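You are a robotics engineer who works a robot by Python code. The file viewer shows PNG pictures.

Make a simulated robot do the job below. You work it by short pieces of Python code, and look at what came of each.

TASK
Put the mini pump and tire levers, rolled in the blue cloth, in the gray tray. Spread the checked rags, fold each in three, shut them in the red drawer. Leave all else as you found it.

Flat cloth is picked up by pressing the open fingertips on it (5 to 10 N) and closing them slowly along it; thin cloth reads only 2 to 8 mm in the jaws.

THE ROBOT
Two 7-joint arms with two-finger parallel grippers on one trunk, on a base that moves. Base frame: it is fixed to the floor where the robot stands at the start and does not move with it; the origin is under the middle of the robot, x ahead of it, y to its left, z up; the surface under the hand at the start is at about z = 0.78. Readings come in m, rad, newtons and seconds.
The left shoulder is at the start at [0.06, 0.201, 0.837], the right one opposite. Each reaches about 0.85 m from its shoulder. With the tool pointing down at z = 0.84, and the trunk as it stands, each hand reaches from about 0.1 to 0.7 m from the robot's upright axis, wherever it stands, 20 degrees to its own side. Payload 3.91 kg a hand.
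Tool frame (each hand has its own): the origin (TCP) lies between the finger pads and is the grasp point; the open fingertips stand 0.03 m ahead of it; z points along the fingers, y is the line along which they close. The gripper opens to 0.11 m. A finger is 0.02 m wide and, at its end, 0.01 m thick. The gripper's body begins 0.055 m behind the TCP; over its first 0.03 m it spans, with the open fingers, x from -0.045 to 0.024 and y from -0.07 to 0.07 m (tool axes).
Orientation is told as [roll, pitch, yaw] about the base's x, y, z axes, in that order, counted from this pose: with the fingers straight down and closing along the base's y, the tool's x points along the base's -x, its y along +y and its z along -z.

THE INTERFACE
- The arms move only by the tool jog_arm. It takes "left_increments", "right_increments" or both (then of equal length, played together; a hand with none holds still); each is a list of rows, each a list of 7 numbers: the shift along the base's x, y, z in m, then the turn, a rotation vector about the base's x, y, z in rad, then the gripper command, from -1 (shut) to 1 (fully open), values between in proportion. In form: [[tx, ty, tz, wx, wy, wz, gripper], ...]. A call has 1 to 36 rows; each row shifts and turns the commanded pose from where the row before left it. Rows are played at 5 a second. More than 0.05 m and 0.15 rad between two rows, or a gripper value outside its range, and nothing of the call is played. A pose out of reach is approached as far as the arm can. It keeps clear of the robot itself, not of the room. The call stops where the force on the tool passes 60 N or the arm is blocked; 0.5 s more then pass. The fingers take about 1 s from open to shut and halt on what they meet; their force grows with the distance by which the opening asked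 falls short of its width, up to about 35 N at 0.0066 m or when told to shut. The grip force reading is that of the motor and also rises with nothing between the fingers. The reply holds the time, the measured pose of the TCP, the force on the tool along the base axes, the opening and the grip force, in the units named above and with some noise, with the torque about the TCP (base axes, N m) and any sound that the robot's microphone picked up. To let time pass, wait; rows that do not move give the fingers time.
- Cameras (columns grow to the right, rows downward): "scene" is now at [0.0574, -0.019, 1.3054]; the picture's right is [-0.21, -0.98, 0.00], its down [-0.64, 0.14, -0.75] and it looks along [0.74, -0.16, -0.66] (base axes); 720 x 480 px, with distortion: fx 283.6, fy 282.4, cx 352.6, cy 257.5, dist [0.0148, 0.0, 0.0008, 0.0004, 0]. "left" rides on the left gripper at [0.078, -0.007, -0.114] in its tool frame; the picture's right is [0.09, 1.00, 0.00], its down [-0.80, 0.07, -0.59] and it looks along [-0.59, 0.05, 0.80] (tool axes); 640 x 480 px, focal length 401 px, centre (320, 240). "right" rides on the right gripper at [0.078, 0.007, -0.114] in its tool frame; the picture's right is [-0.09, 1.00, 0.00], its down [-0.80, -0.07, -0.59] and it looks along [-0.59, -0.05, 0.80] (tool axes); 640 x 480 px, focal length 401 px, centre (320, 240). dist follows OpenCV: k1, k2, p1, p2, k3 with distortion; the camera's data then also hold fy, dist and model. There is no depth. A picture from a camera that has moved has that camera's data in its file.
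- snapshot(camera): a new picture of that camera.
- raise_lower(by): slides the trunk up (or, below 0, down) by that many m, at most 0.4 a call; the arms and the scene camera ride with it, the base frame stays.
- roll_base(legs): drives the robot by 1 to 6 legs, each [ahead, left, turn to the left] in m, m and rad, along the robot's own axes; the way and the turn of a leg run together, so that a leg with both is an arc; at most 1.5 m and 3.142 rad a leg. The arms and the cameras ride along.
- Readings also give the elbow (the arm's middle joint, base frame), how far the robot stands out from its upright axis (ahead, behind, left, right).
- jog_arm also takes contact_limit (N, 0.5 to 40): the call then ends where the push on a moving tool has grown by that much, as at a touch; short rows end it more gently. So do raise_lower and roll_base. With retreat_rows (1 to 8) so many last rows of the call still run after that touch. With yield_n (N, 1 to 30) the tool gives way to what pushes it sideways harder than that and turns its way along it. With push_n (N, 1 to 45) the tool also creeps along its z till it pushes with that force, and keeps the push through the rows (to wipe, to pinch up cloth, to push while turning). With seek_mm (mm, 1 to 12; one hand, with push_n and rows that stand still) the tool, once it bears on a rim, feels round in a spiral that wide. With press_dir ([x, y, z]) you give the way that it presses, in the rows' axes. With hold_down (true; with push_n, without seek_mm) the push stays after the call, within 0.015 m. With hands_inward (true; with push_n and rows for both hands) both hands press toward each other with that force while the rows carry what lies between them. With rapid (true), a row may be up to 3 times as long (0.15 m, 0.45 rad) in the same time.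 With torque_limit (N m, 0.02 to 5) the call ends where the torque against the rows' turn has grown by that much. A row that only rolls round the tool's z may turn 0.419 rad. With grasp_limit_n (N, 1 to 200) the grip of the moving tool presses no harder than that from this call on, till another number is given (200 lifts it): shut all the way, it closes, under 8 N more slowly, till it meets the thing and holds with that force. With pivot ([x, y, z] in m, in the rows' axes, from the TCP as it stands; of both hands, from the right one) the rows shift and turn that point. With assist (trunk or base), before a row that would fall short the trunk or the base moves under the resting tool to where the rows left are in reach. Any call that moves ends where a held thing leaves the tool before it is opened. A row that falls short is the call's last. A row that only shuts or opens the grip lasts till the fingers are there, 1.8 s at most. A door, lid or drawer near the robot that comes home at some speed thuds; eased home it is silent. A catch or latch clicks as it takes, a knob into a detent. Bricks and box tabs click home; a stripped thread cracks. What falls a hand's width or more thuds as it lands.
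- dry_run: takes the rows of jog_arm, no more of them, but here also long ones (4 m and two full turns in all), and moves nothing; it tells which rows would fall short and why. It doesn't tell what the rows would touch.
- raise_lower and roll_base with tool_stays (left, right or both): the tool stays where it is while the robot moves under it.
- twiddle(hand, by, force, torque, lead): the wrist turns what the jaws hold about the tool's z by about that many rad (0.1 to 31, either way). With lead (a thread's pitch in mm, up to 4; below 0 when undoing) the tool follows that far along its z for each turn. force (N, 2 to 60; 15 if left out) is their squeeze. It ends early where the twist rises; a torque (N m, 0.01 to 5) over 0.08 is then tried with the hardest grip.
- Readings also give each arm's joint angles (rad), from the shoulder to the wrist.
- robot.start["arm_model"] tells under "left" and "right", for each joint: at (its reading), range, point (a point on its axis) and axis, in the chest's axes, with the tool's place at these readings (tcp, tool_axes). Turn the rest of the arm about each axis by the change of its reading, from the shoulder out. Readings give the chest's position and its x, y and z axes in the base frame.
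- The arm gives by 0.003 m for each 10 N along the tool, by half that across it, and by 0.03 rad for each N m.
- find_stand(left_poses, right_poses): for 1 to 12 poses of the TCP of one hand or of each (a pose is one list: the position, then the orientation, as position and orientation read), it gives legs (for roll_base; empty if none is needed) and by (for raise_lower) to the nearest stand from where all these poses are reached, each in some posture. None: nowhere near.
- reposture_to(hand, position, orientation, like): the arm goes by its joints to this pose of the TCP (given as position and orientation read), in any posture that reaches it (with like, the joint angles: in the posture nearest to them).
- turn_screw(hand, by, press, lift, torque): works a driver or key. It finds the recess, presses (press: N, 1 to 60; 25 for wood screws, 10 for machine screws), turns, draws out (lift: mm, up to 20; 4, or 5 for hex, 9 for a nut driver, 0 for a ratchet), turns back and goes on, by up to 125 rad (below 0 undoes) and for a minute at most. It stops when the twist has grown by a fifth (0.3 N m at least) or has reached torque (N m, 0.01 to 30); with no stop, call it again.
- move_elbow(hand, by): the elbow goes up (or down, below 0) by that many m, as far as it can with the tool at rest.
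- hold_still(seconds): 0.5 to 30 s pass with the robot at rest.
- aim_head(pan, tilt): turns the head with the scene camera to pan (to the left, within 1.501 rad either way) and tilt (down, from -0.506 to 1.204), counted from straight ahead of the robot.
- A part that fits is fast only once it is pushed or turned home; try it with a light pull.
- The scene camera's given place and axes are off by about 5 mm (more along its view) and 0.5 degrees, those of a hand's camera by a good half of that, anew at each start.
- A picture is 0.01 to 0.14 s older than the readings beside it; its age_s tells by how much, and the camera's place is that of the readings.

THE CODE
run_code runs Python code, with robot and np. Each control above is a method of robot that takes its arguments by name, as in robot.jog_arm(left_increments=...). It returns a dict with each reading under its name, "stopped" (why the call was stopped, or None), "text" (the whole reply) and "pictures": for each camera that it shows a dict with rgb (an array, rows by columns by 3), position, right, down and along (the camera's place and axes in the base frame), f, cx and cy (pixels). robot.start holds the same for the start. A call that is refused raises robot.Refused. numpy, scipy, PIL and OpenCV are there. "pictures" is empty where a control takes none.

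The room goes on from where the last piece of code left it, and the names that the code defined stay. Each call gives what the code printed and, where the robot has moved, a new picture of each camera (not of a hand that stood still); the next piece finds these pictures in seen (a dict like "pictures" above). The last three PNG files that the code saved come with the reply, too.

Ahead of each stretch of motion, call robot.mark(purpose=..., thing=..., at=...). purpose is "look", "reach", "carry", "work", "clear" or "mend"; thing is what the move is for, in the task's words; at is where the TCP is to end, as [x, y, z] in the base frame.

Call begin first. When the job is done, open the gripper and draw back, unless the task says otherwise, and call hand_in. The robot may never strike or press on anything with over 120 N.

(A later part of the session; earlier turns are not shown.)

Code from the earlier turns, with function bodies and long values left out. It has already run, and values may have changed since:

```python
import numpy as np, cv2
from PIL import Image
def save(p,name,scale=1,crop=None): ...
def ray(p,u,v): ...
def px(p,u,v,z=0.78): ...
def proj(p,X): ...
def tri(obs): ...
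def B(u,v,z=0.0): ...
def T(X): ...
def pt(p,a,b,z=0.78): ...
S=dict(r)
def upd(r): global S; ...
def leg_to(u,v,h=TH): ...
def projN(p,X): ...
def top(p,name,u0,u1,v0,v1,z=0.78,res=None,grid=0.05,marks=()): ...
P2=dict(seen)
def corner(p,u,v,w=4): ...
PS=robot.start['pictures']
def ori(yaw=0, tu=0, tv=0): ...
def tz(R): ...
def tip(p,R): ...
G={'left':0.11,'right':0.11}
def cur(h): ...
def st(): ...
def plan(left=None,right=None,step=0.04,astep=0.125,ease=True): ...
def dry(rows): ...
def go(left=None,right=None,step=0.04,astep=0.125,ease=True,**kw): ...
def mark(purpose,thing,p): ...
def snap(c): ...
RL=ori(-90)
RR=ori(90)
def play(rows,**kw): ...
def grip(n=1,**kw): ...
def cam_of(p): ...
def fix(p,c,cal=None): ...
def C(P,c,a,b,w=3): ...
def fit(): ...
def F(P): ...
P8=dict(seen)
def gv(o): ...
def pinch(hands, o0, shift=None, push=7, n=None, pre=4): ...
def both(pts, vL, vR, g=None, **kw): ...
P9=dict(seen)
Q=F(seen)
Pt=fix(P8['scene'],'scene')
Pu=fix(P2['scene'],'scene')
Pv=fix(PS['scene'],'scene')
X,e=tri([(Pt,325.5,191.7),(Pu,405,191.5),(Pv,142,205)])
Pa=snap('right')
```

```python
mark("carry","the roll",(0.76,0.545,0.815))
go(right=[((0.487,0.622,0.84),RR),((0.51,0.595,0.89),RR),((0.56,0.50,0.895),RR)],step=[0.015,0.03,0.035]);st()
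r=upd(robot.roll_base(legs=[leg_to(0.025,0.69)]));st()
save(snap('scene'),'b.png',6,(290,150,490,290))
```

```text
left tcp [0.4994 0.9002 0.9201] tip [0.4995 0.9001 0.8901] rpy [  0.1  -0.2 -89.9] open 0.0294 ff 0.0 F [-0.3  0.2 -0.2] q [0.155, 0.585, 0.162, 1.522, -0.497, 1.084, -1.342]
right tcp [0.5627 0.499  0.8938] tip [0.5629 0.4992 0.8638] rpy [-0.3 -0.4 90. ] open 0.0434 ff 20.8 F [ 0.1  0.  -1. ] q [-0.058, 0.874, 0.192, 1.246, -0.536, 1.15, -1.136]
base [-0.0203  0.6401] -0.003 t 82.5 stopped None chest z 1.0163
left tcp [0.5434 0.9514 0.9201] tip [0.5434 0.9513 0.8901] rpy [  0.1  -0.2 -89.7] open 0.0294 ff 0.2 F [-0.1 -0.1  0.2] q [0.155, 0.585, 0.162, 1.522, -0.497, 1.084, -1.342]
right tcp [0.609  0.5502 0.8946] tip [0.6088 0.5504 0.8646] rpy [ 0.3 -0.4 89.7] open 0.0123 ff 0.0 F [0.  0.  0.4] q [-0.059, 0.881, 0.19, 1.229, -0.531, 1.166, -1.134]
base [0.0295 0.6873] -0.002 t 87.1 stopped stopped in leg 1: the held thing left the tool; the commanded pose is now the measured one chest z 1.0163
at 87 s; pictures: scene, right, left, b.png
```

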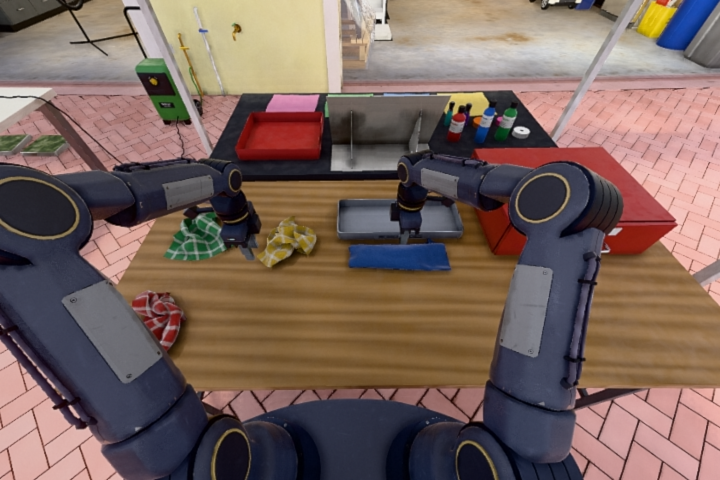

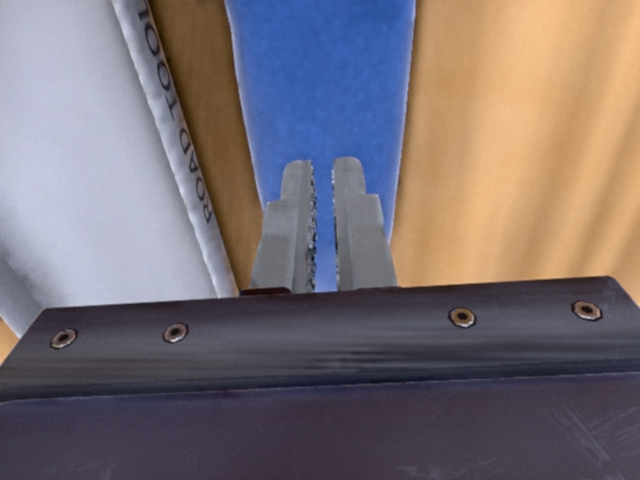

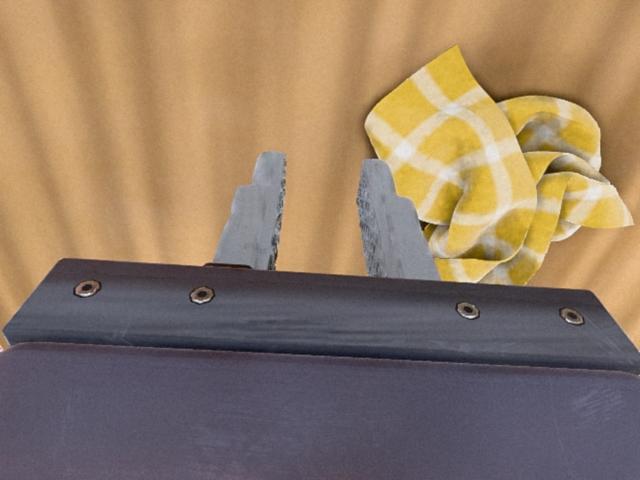

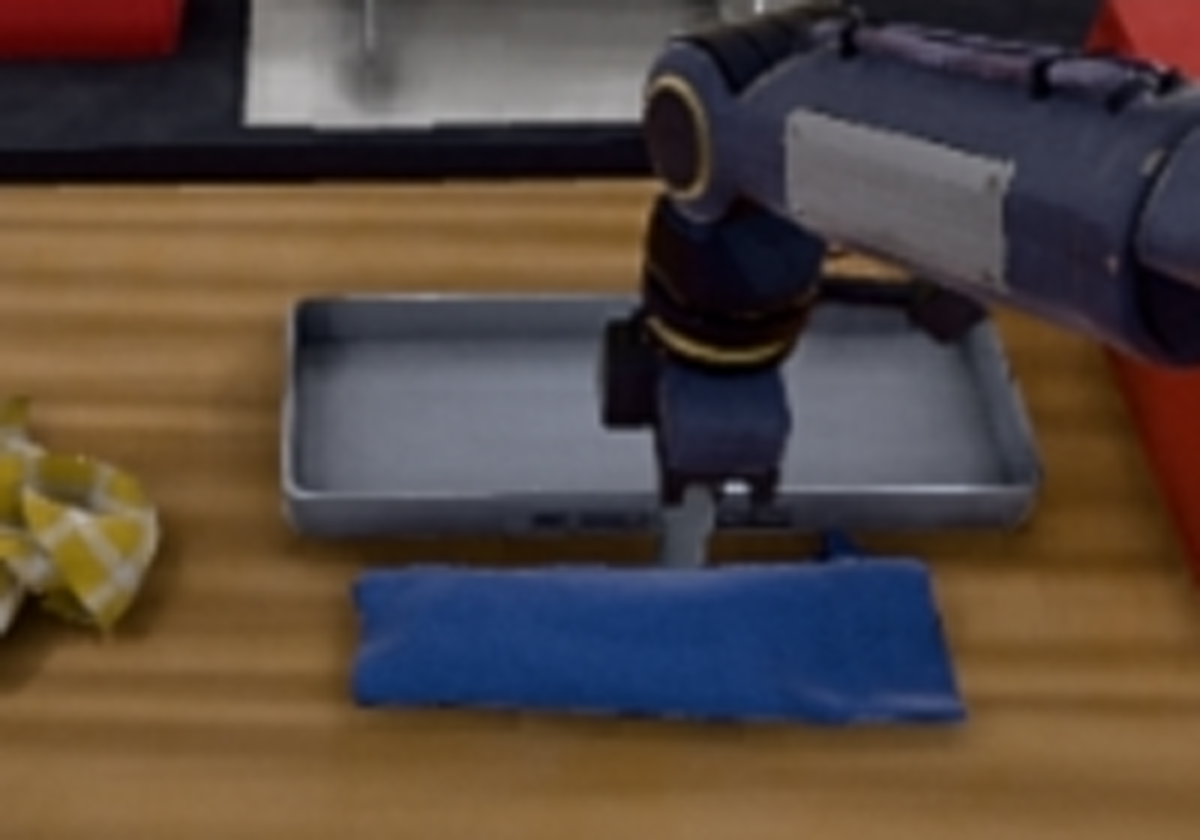

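```python
print(S['text'])
Q=F(seen)
def avg(c,n=6):
    ps=[snap(c) for _ in range(n)];p=dict(ps[-1]);p['rgb']=np.mean([x['rgb'] for x in ps],0).astype(np.uint8);return fix(p,c)
def enh(name,g=0.7):
    im=np.array(Image.open(name)).astype(float)/255;Image.fromarray((im**g*255).astype(np.uint8)).save(name)
Sx=avg('scene');Rx=avg('right')
top(Sx,'a.png',0.5,0.9,0.3,0.8,z=0.795,grid=0.02);enh('a.png')
top(Rx,'b.png',0.52,0.74,0.44,0.70,z=0.795,grid=0.02)
```

```text
t: 87.1
left_position: [0.7767, 0.7728, 0.9201]
left_orientation: [0.002, -0.003, -1.834]
left_force: [-0.1, -0.1, 0.2]
left_torque: [0.0, -0.01, 0.01]
left_opening: 0.0294
left_finger_force: 0.2
left_joint angles: [0.155, 0.585, 0.162, 1.522, -0.497, 1.084, -1.342]
left_elbow: [0.531, 0.905, 1.271]
right_position: [0.7333, 0.3686, 0.8946]
right_orientation: [0.005, -0.007, 1.297]
right_force: [0.0, 0.0, 0.4]
right_torque: [0.0, -0.01, -0.01]
right_opening: 0.0123
right_finger_force: 0.0
right_joint angles: [-0.059, 0.881, 0.19, 1.229, -0.531, 1.166, -1.134]
right_elbow: [0.448, 0.321, 1.224]
trunk travel left (down, up): [-0.461, 0.129]
robot x, y, heading: [0.2111, 0.6547, -0.271]
stands out: [0.64, 0.29, 0.39, 0.33]
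chest position: [0.2109, 0.6565, 1.0163]
chest axes: [[0.964, -0.266, -0.0025], [0.266, 0.964, -0.0003], [0.0024, -0.0004, 1.0]]
head pan, tilt: [-0.002, 0.901]
stopped in leg 1: the held thing left the tool; the commanded pose is now the measured one
at 87 s; pictures: a.png, b.png
```

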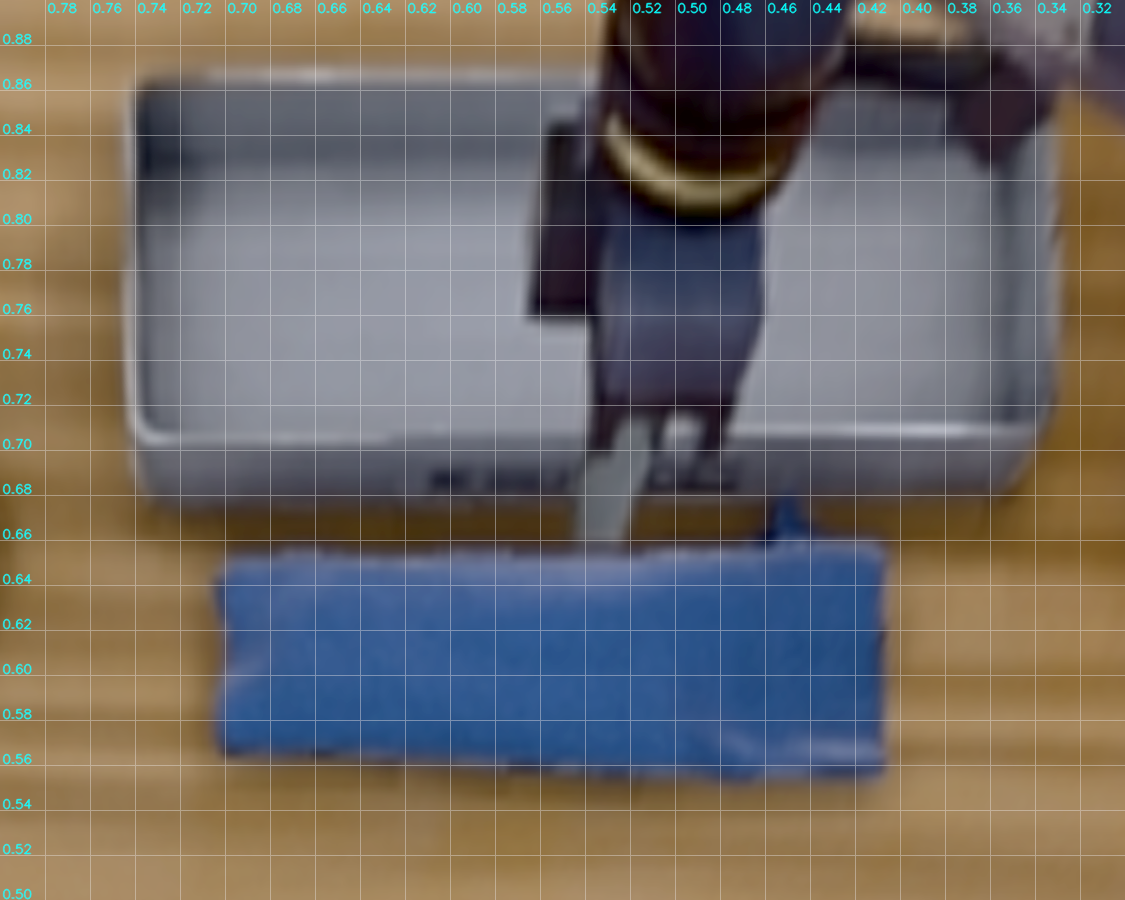

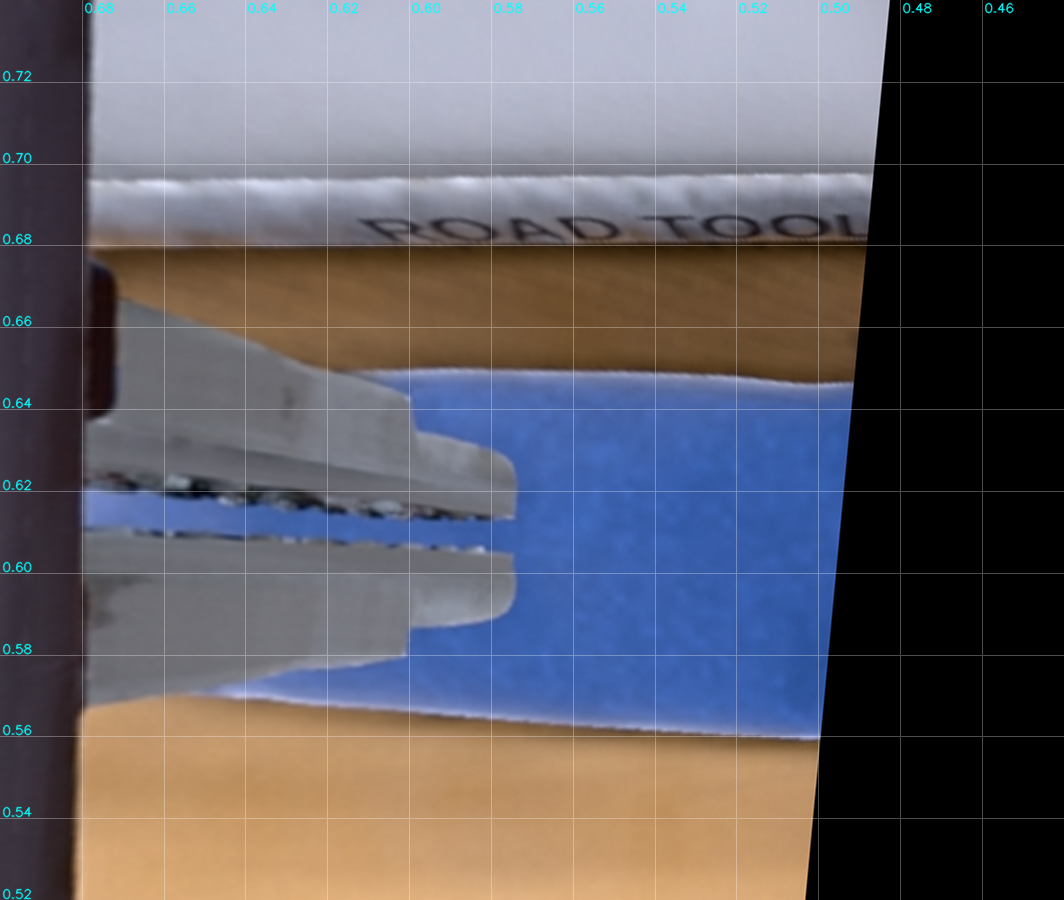

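```python
G['right']=S['right_opening']
Rk=ori(-90,0,42)
rows=plan(left=[(tip((0.60,0.765,0.835),Rk),Rk,0.10)],right=[((0.607,0.535,0.895),RR,0.10)])
print(dry(rows)['text'])
mark("look","the roll's end",tip((0.60,0.765,0.835),Rk))
play(rows);st()
Lx=avg('left');save(Lx,'a.png',4,(190,60,470,270));enh('a.png',0.6)
```

```text
every row is in reach
left tcp [0.5999 0.7848 0.8574] tip [0.5999 0.7648 0.835 ] rpy [  0.2 -41.8 -90.2] open 0.1004 ff 0.0 F [-0.6 -0.3  0.1] q [0.351, 0.986, 0.504, 1.332, -0.045, 0.904, -1.597]
right tcp [0.6073 0.5349 0.8955] tip [0.6074 0.5348 0.8655] rpy [-0.3  0.2 89.7] open 0.0998 ff 0.1 F [-0.3  0.   0.3] q [-0.04, 0.857, 0.183, 1.255, -0.539, 1.152, -1.152]
base [0.0295 0.6873] -0.002 t 89.5 stopped None chest z 1.0163
at 89 s; pictures: scene, right, left, a.png
```

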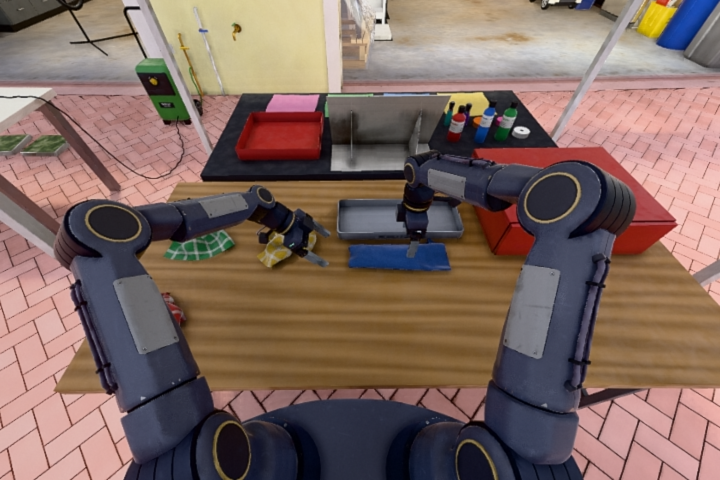

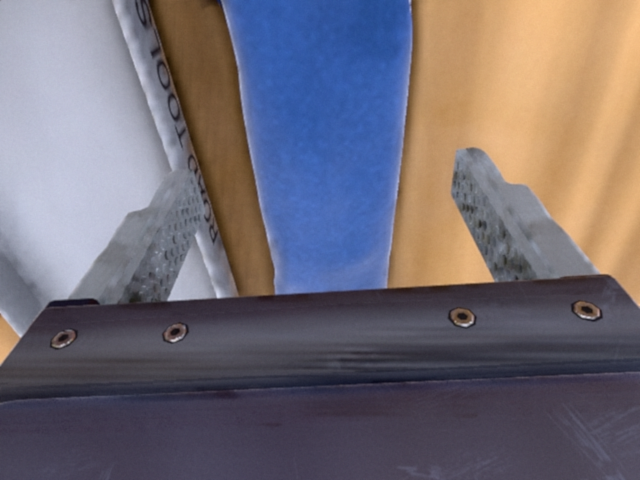

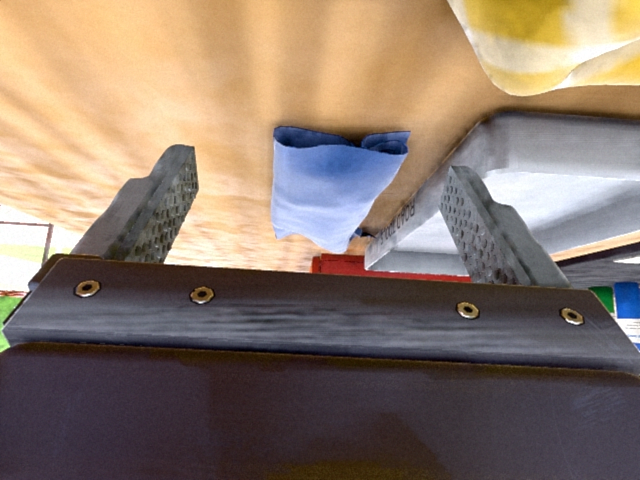

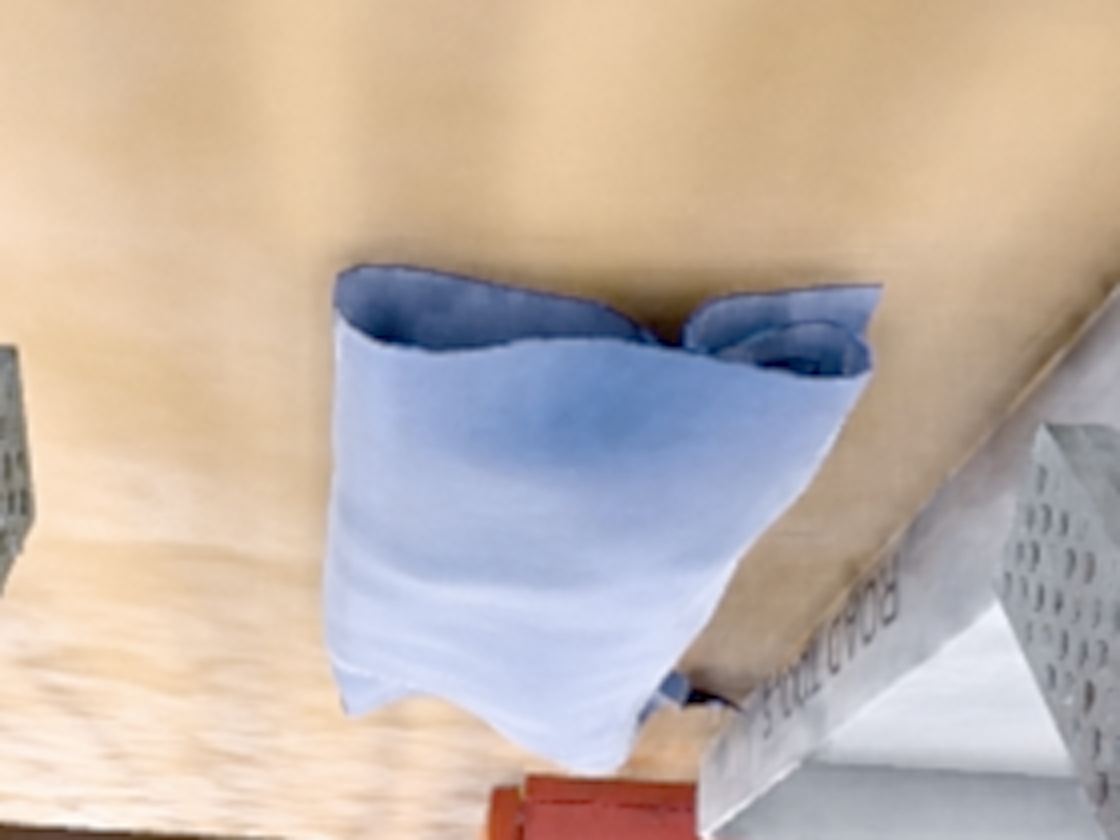

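```python
Lx=avg('left',16)
im=Lx['rgb'][110:175,260:425][::-1,::-1].astype(float)
im=cv2.resize(im,None,fx=8,fy=8,interpolation=cv2.INTER_CUBIC)
g=im.mean(2);g=np.clip((g-20)/150,0,1)**0.6
Image.fromarray((g*255).astype(np.uint8)).save('a.png')
im=Lx['rgb'][110:270,250:430][::-1,::-1]
Image.fromarray(cv2.resize(im,None,fx=6,fy=6,interpolation=cv2.INTER_CUBIC)).save('b.png')
Q=F(seen);top(Q['right'],'c.png',0.52,0.74,0.44,0.70,z=0.795,grid=0.02)
```

```text
at 89 s; pictures: a.png, b.png, c.png
```

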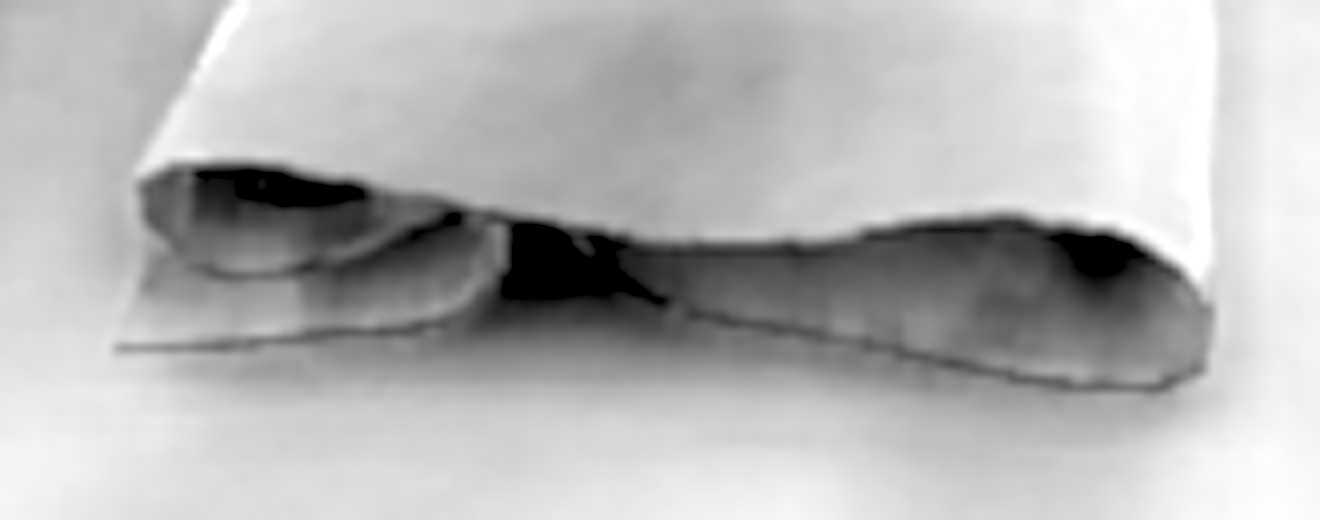

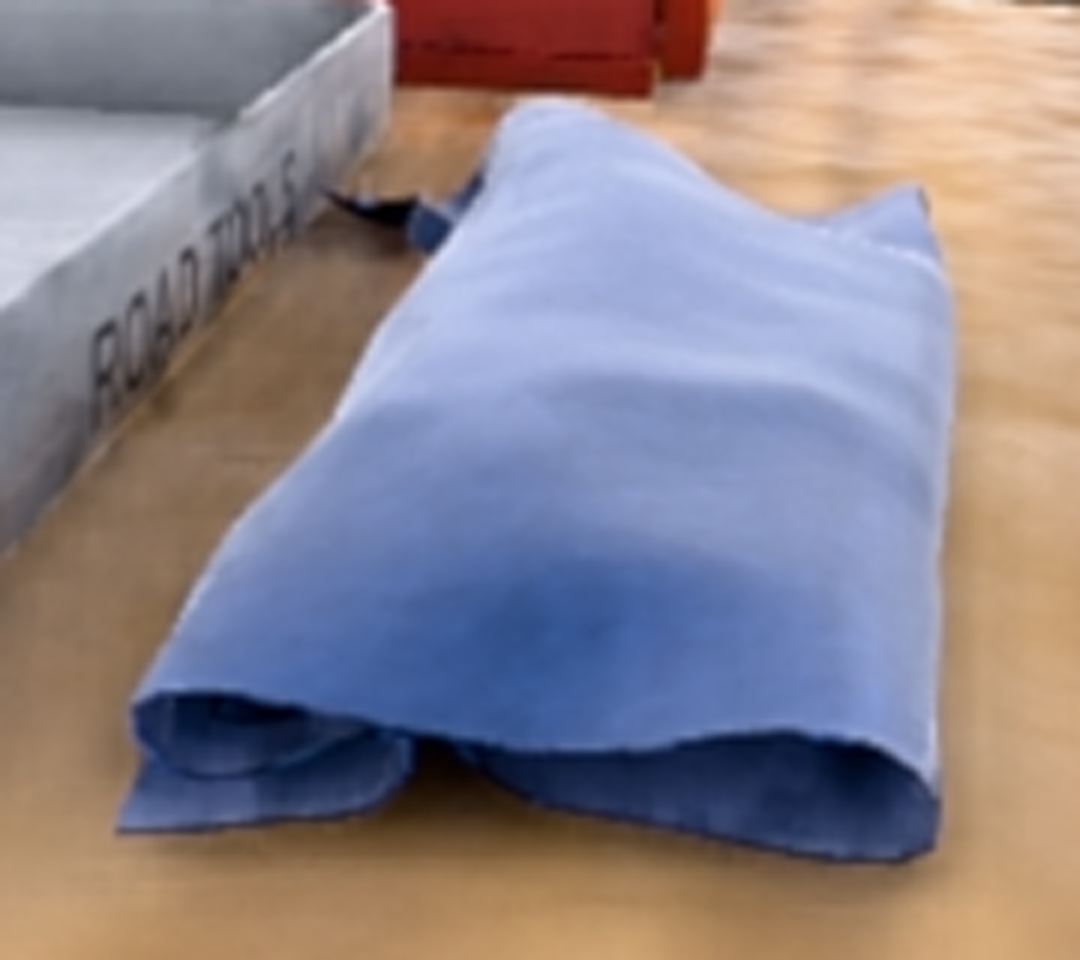

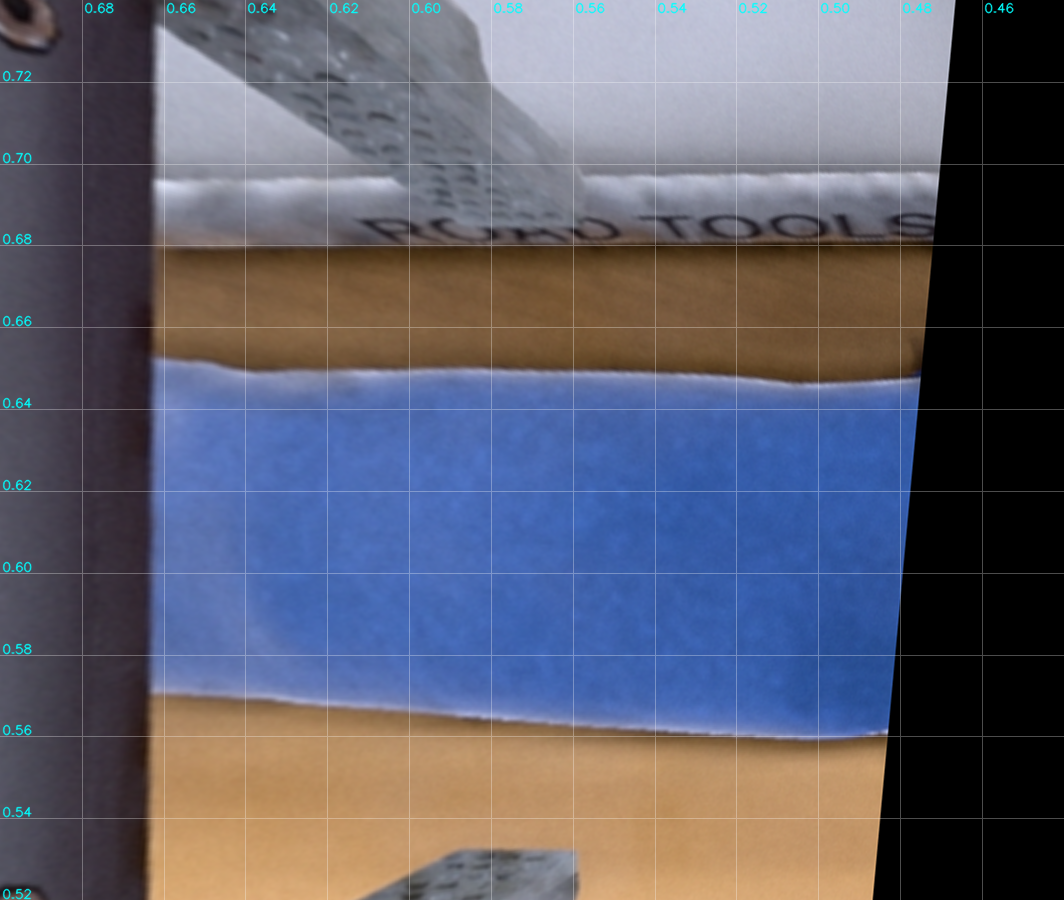

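```python
def o6(x,y): return (430-x/6,270-y/6)
for z in (0.80,0.806):
    print(z,[pt(Lx,*o6(x,y),z) for x,y in((545,380),(700,380),(800,385),(900,430),(390,405))])
print('end',[pt(Lx,*o6(x,y),0.783) for x,y in((120,830),(400,790),(530,800),(900,860))])
Rx=avg('right',16)
raw=top(Rx,None,0.54,0.68,0.46,0.68,z=0.80,res=0.0002,grid=0)
g=cv2.GaussianBlur(raw[...,0].astype(float),(0,0),9)
g=np.clip((g-35)/(115-35),0,1)
im=cv2.applyColorMap((g*255).astype(np.uint8),cv2.COLORMAP_TURBO)[...,::-1].copy()
for u in np.arange(0.54,0.68,0.02): y=int((0.68-u)/0.0002);cv2.line(im,(0,y),(1100,y),(255,255,255),1);cv2.putText(im,'%.2f'%u,(2,y-2),0,0.5,(255,255,255),1)
for v in np.arange(0.46,0.68,0.02): x=int((0.68-v)/0.0002);cv2.line(im,(x,0),(x,700),(255,255,255),1);cv2.putText(im,'%.2f'%v,(x+2,14),0,0.5,(255,255,255),1)
Image.fromarray(im).save('a.png')
top(Lx,'b.png',0.54,0.68,0.38,0.72,z=0.803,grid=0.02)
```

```text
0.8 [array([0.6246, 0.6079, 0.8   ]), array([0.6039, 0.6026, 0.8   ]), array([0.5901, 0.6016, 0.8   ]), array([0.577 , 0.6192, 0.8   ]), array([0.643 , 0.6243, 0.8   ])]
0.806 [array([0.6226, 0.6283, 0.806 ]), array([0.6032, 0.6233, 0.806 ]), array([0.5903, 0.6223, 0.806 ]), array([0.578 , 0.6387, 0.806 ]), array([0.6397, 0.6436, 0.806 ])]
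end [array([0.653 , 0.7114, 0.783 ]), array([0.6282, 0.6983, 0.783 ]), array([0.6151, 0.6982, 0.783 ]), array([0.5784, 0.7045, 0.783 ])]
at 89 s; pictures: a.png, b.png
```

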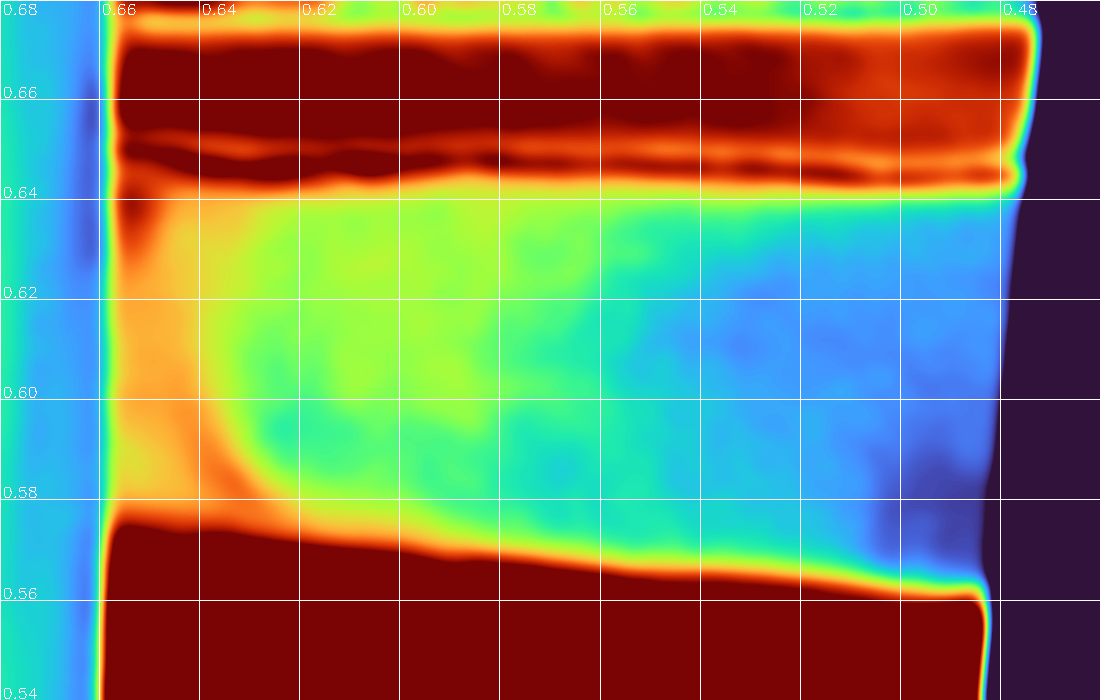

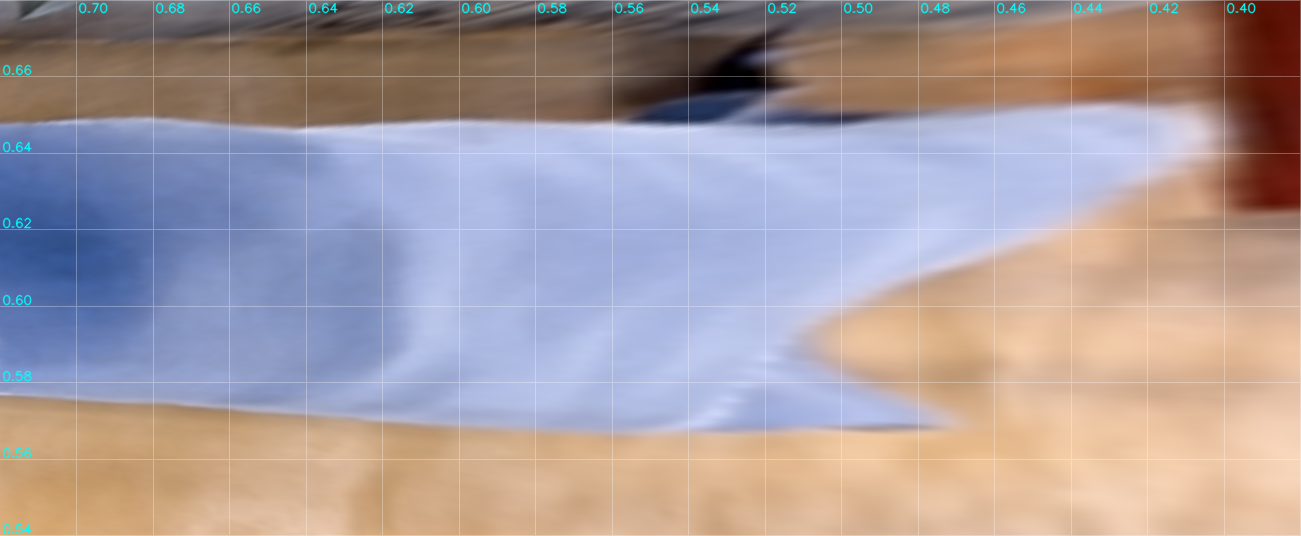

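```python
rows=plan(left=[((0.60,0.70,0.885),ori(-90,0,15),0.08),((0.601,0.634,0.86),RL,0.072)],right=[((0.60,0.50,0.88),RR,0.09),((0.596,0.48,0.86),RR,0.082)],step=0.03)
d=dry(rows);print(d['text'])
if 'every row' in d['text']:
    mark("mend","the roll",(0.596,0.48,0.816))
    play(rows);st()
    Pa={c:snap(c) for c in('left','right')}
    go(left=[((0.601,0.634,0.8155),RL)],right=[((0.596,0.48,0.8155),RR)],step=0.005,ease=False,contact_limit=4);st()
    Image.fromarray(np.hstack([Pa['left']['rgb'],Pa['right']['rgb']])).save('a.png')
```

```text
every row is in reach
left tcp [0.601  0.6339 0.8597] tip [0.6009 0.6337 0.8297] rpy [ -0.2  -0.4 -89.9] open 0.0735 ff 0.2 F [-0.1  0.2  0.3] q [-0.424, 1.175, 0.086, 0.977, -0.417, 1.185, -0.909]
right tcp [0.5957 0.4804 0.86  ] tip [0.5957 0.4804 0.83  ] rpy [ 0.  -0.1 90.2] open 0.0836 ff 0.0 F [-0.2  0.   0.5] q [0.077, 0.84, 0.168, 1.344, -0.553, 1.049, -1.239]
base [0.0295 0.6873] -0.002 t 92.3 stopped None chest z 1.0163
  >> stopped in row 7 (right hand): the force on the tool changed by as much as was asked; the commanded pose now lies on the row's line, as far along as the tool got
left tcp [0.6007 0.6347 0.8366] tip [0.6009 0.6348 0.8066] rpy [  0.3   0.2 -89.9] open 0.0735 ff 0.0 F [ 0.2 -0.3  0.2] q [-0.421, 1.206, 0.073, 0.995, -0.431, 1.134, -0.897]
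right tcp [0.5966 0.4801 0.8388] tip [0.5966 0.4802 0.8088] rpy [ 0.  -0.1 90.2] open 0.0836 ff 0.1 F [-0.3 -0.1  0.3] q [0.086, 0.876, 0.157, 1.347, -0.565, 1.005, -1.232]
base [0.0295 0.6873] -0.002 t 94.1 stopped stopped in row 7 (right hand): the force on the tool changed by as much as was asked; the commanded pose now lies on the row's line, as far along as the tool got chest z 1.0162
at 94 s; pictures: scene, right, left, a.png
```

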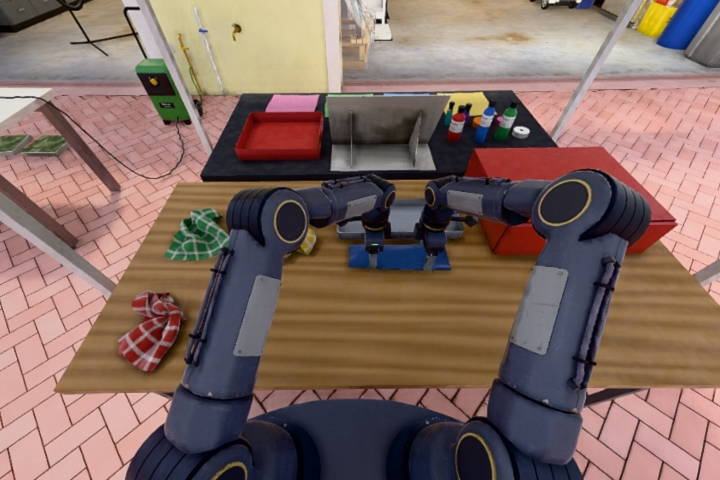

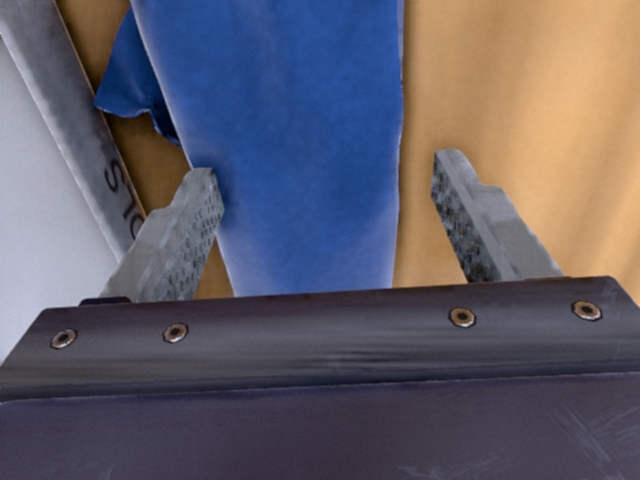

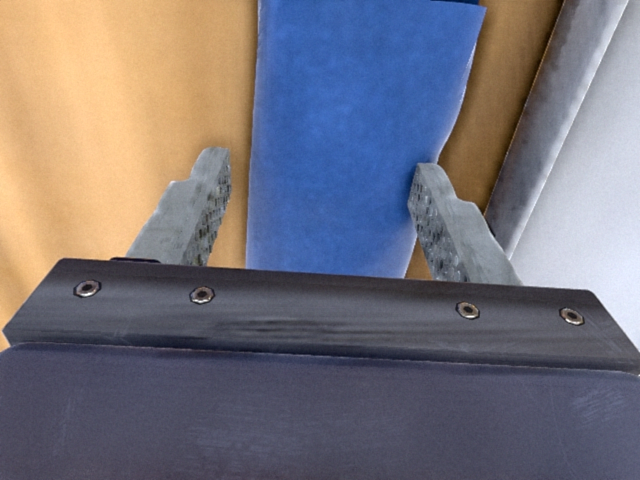

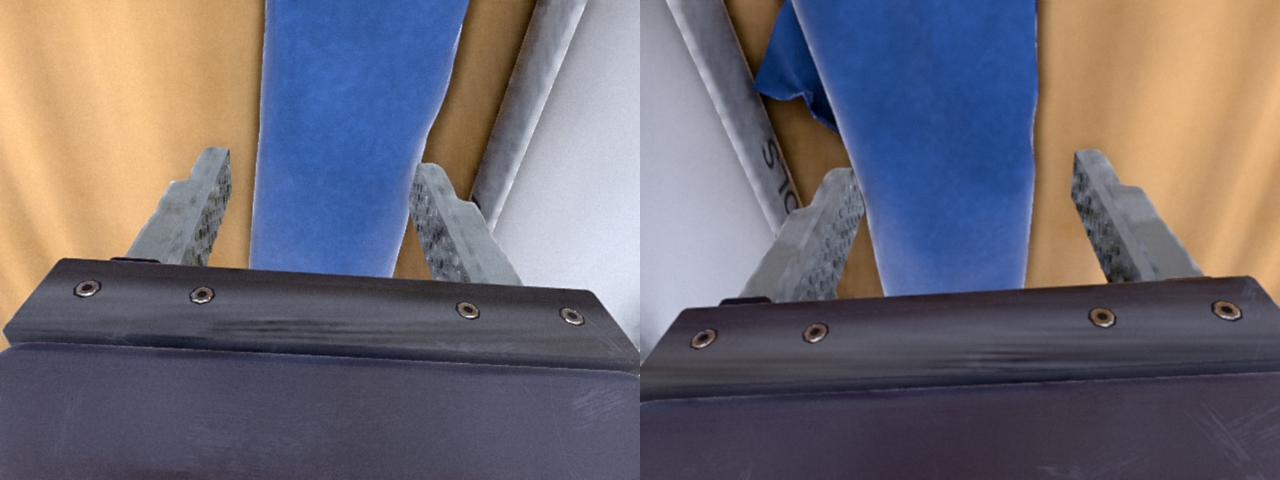

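```python
mark("mend","the roll",(0.625,0.48,0.818))
go(left=[((0.612,0.634,0.846),RL,0.066),((0.624,0.634,0.843),RL,0.056)],right=[((0.61,0.48,0.847),RR,0.072),((0.626,0.48,0.844),RR,0.056)],step=0.01)
go(left=[((0.624,0.634,0.8165),RL)],right=[((0.626,0.48,0.8165),RR)],step=0.005,ease=False,contact_limit=4);st()
```

```text
>> stopped in row 6 (left hand): the force on the tool changed by as much as was asked; the commanded pose now lies on the row's line, as far along as the tool got
left tcp [0.6244 0.6347 0.8203] tip [0.6244 0.6345 0.7903] rpy [  0.   -0.4 -90. ] open 0.0553 ff 0.0 F [0.  0.3 1. ] q [-0.393, 1.295, 0.08, 0.852, -0.424, 1.175, -0.951]
right tcp [0.6262 0.4798 0.8195] tip [0.6262 0.4797 0.7895] rpy [ 0.1  0.1 90.2] open 0.0556 ff 0.1 F [-0.1  0.2  0.3] q [0.087, 0.984, 0.152, 1.196, -0.564, 1.042, -1.267]
base [0.0295 0.6873] -0.002 t 97.9 stopped stopped in row 6 (left hand): the force on the tool changed by as much as was asked; the commanded pose now lies on the row's line, as far along as the tool got chest z 1.0163
at 98 s; pictures: scene, right, left
```

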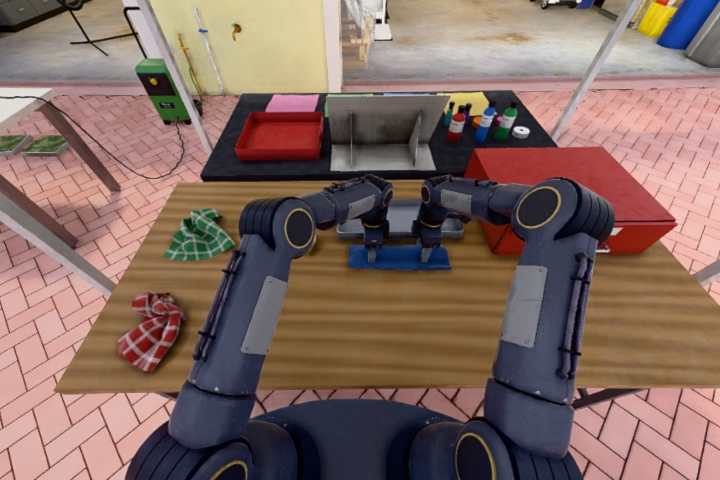

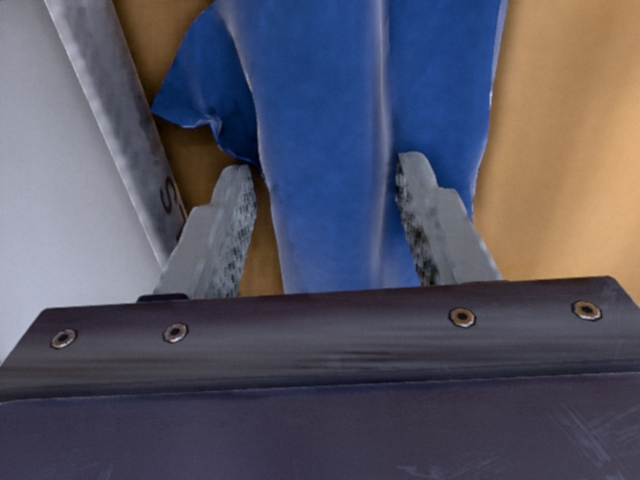

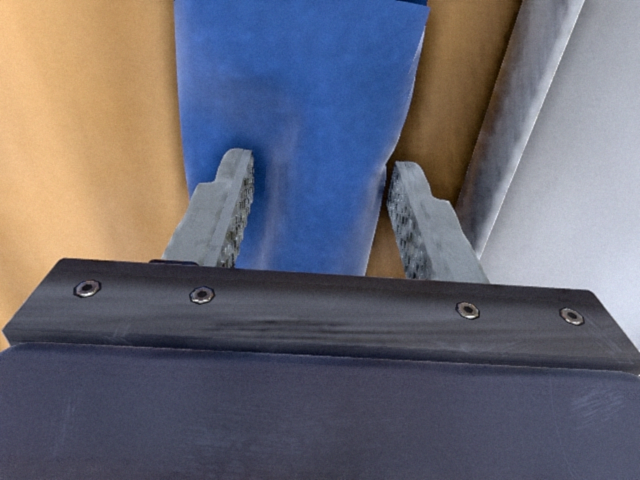

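```python
rows=plan(left=[((0.630,0.634,0.8225),RL,0.03),(None,None,0.0)],right=[((0.631,0.48,0.8205),RR,0.03),(None,None,0.0)],step=0.002)
play(rows,grasp_limit_n=25);grip(left=0,right=0);st()
```

```text
left tcp [0.6298 0.6345 0.8226] tip [0.6298 0.6346 0.7926] rpy [  0.    0.2 -90. ] open 0.0248 ff 23.1 F [-0.2  0.7  0.3] q [-0.396, 1.311, 0.077, 0.808, -0.426, 1.204, -0.958]
right tcp [0.6309 0.48   0.8206] tip [0.6308 0.4799 0.7906] rpy [ 0.2  0.3 89.9] open 0.0262 ff 20.8 F [-0.3 -1.3  0.5] q [0.082, 0.995, 0.152, 1.168, -0.562, 1.058, -1.269]
base [0.0295 0.6873] -0.002 t 100.4 stopped None chest z 1.0163
at 100 s; pictures: scene, right, left
```

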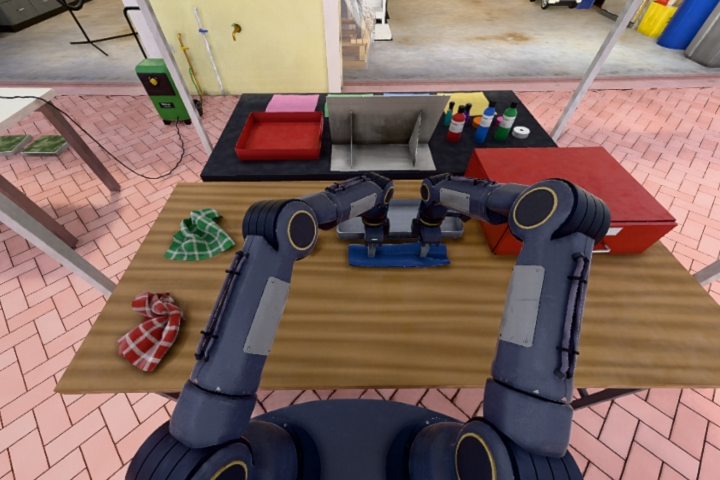

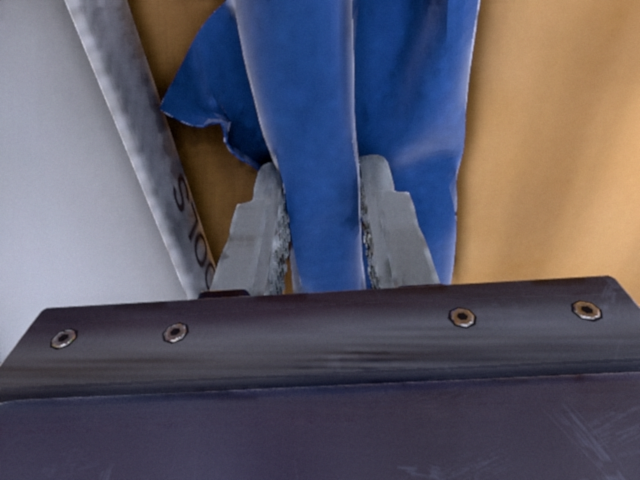

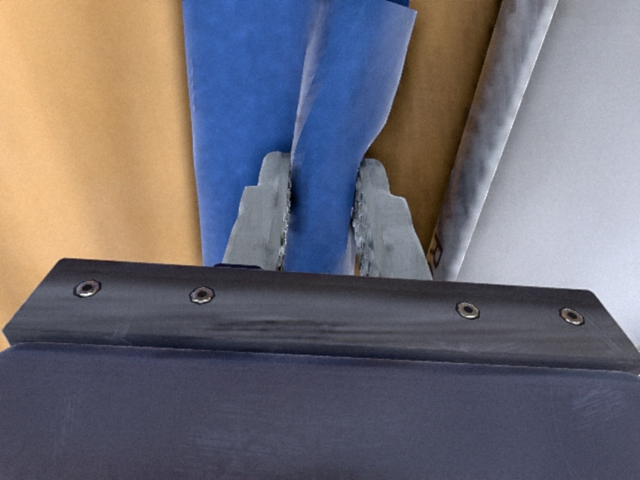

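```python
mark("mend","the roll",(0.50,0.48,0.822))
go(left=[((0.622,0.634,0.828),RL),((0.51,0.634,0.828),RL),((0.50,0.634,0.8225),RL)],right=[((0.623,0.48,0.826),RR),((0.511,0.48,0.826),RR),((0.501,0.48,0.8205),RR)],step=0.014);st()
save(avg('scene'),'b.png',6,(300,210,500,350))
```

```text
left tcp [0.4997 0.6338 0.8222] tip [0.4998 0.6339 0.7922] rpy [  0.1   0.2 -90. ] open 0.0248 ff 23.5 F [-0.2  2.5 -0.2] q [-0.508, 1.035, 0.047, 1.463, -0.454, 0.881, -0.703]
right tcp [0.5006 0.4794 0.8205] tip [0.5007 0.4794 0.7905] rpy [-0.1 -0.1 89.9] open 0.0262 ff 20.8 F [-0.  -2.6 -0.1] q [0.084, 0.707, 0.101, 1.772, -0.623, 0.761, -1.098]
base [0.0295 0.6873] -0.002 t 103.1 stopped None chest z 1.0163
at 103 s; pictures: scene, right, left, b.png
```

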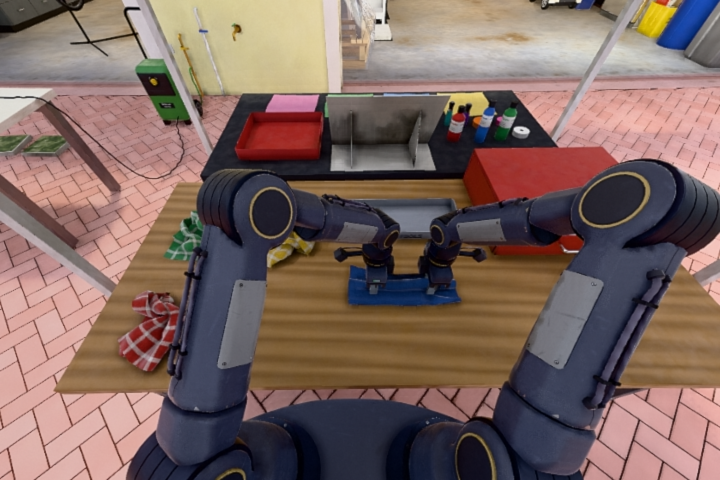

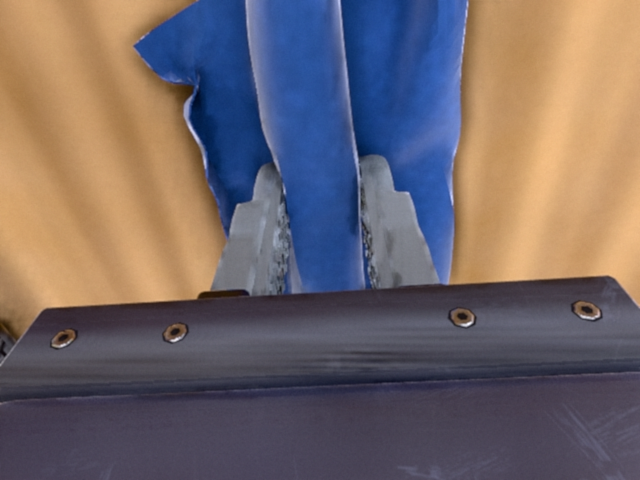

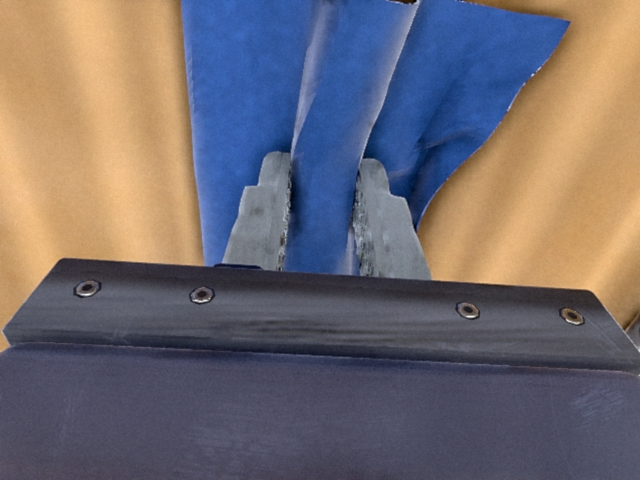

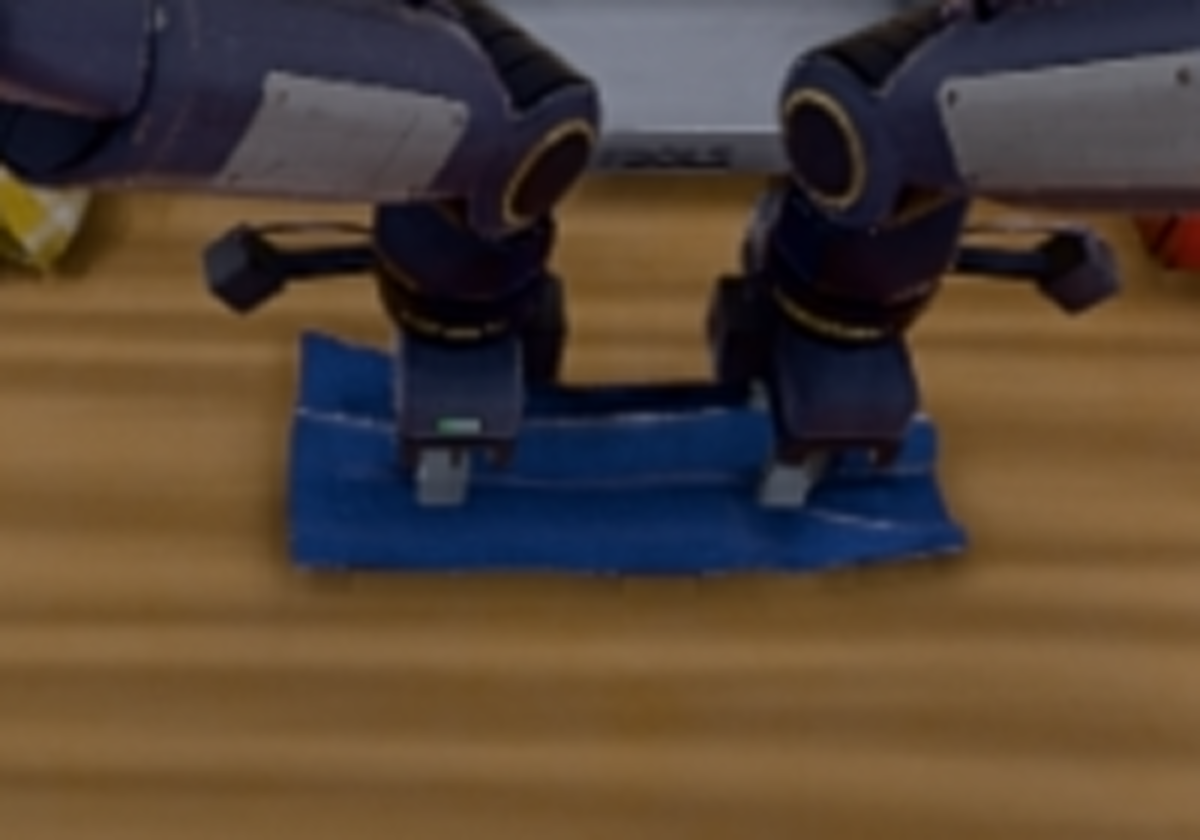

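```python
Q=F(seen)
print(pt(Q['left'],571,21,0.783),pt(Q['left'],500,130,0.783),pt(Q['right'],134,45,0.785),pt(Q['right'],197,85,0.785),pt(Q['right'],205,170,0.785))
mark("mend","blue cloth's tail",(0.55,0.675,0.86))
grip(left=0.034,right=0.036)
go(left=[((0.50,0.636,0.86),RL,0.034),((0.545,0.672,0.87),RL,0.025)],right=[((0.501,0.478,0.86),RR,0.036),((0.53,0.44,0.87),RR,0.025)],step=0.025);st()
Q={c:avg(c) for c in('left','right','scene')}
top(Q['left'],'a.png',0.42,0.62,0.54,0.76,z=0.783,grid=0.02)
top(Q['right'],'b.png',0.42,0.62,0.36,0.58,z=0.783,grid=0.02)
top(Q['scene'],'c.png',0.40,0.65,0.36,0.76,z=0.783,grid=0.02);enh('c.png')
```

```text
[0.5814 0.6973 0.783 ] [0.5707 0.6572 0.783 ] [0.5585 0.425  0.785 ] [0.5408 0.4398 0.785 ] [0.5467 0.473  0.785 ]
left tcp [0.545  0.6728 0.8698] tip [0.5449 0.6729 0.8398] rpy [ -0.2   0.1 -90. ] open 0.0238 ff 0.1 F [-0.  -0.2  0.6] q [-0.414, 0.967, 0.07, 1.344, -0.433, 1.038, -0.85]
right tcp [0.5302 0.4394 0.8697] tip [0.5302 0.4393 0.8397] rpy [-0.   0.2 89.9] open 0.0252 ff 0.1 F [-0.1 -0.   0.1] q [0.152, 0.644, 0.143, 1.623, -0.555, 0.941, -1.264]
base [0.0295 0.6873] -0.002 t 105.8 stopped None chest z 1.0163
at 106 s; pictures: scene, right, left, a.png, b.png, c.png
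```

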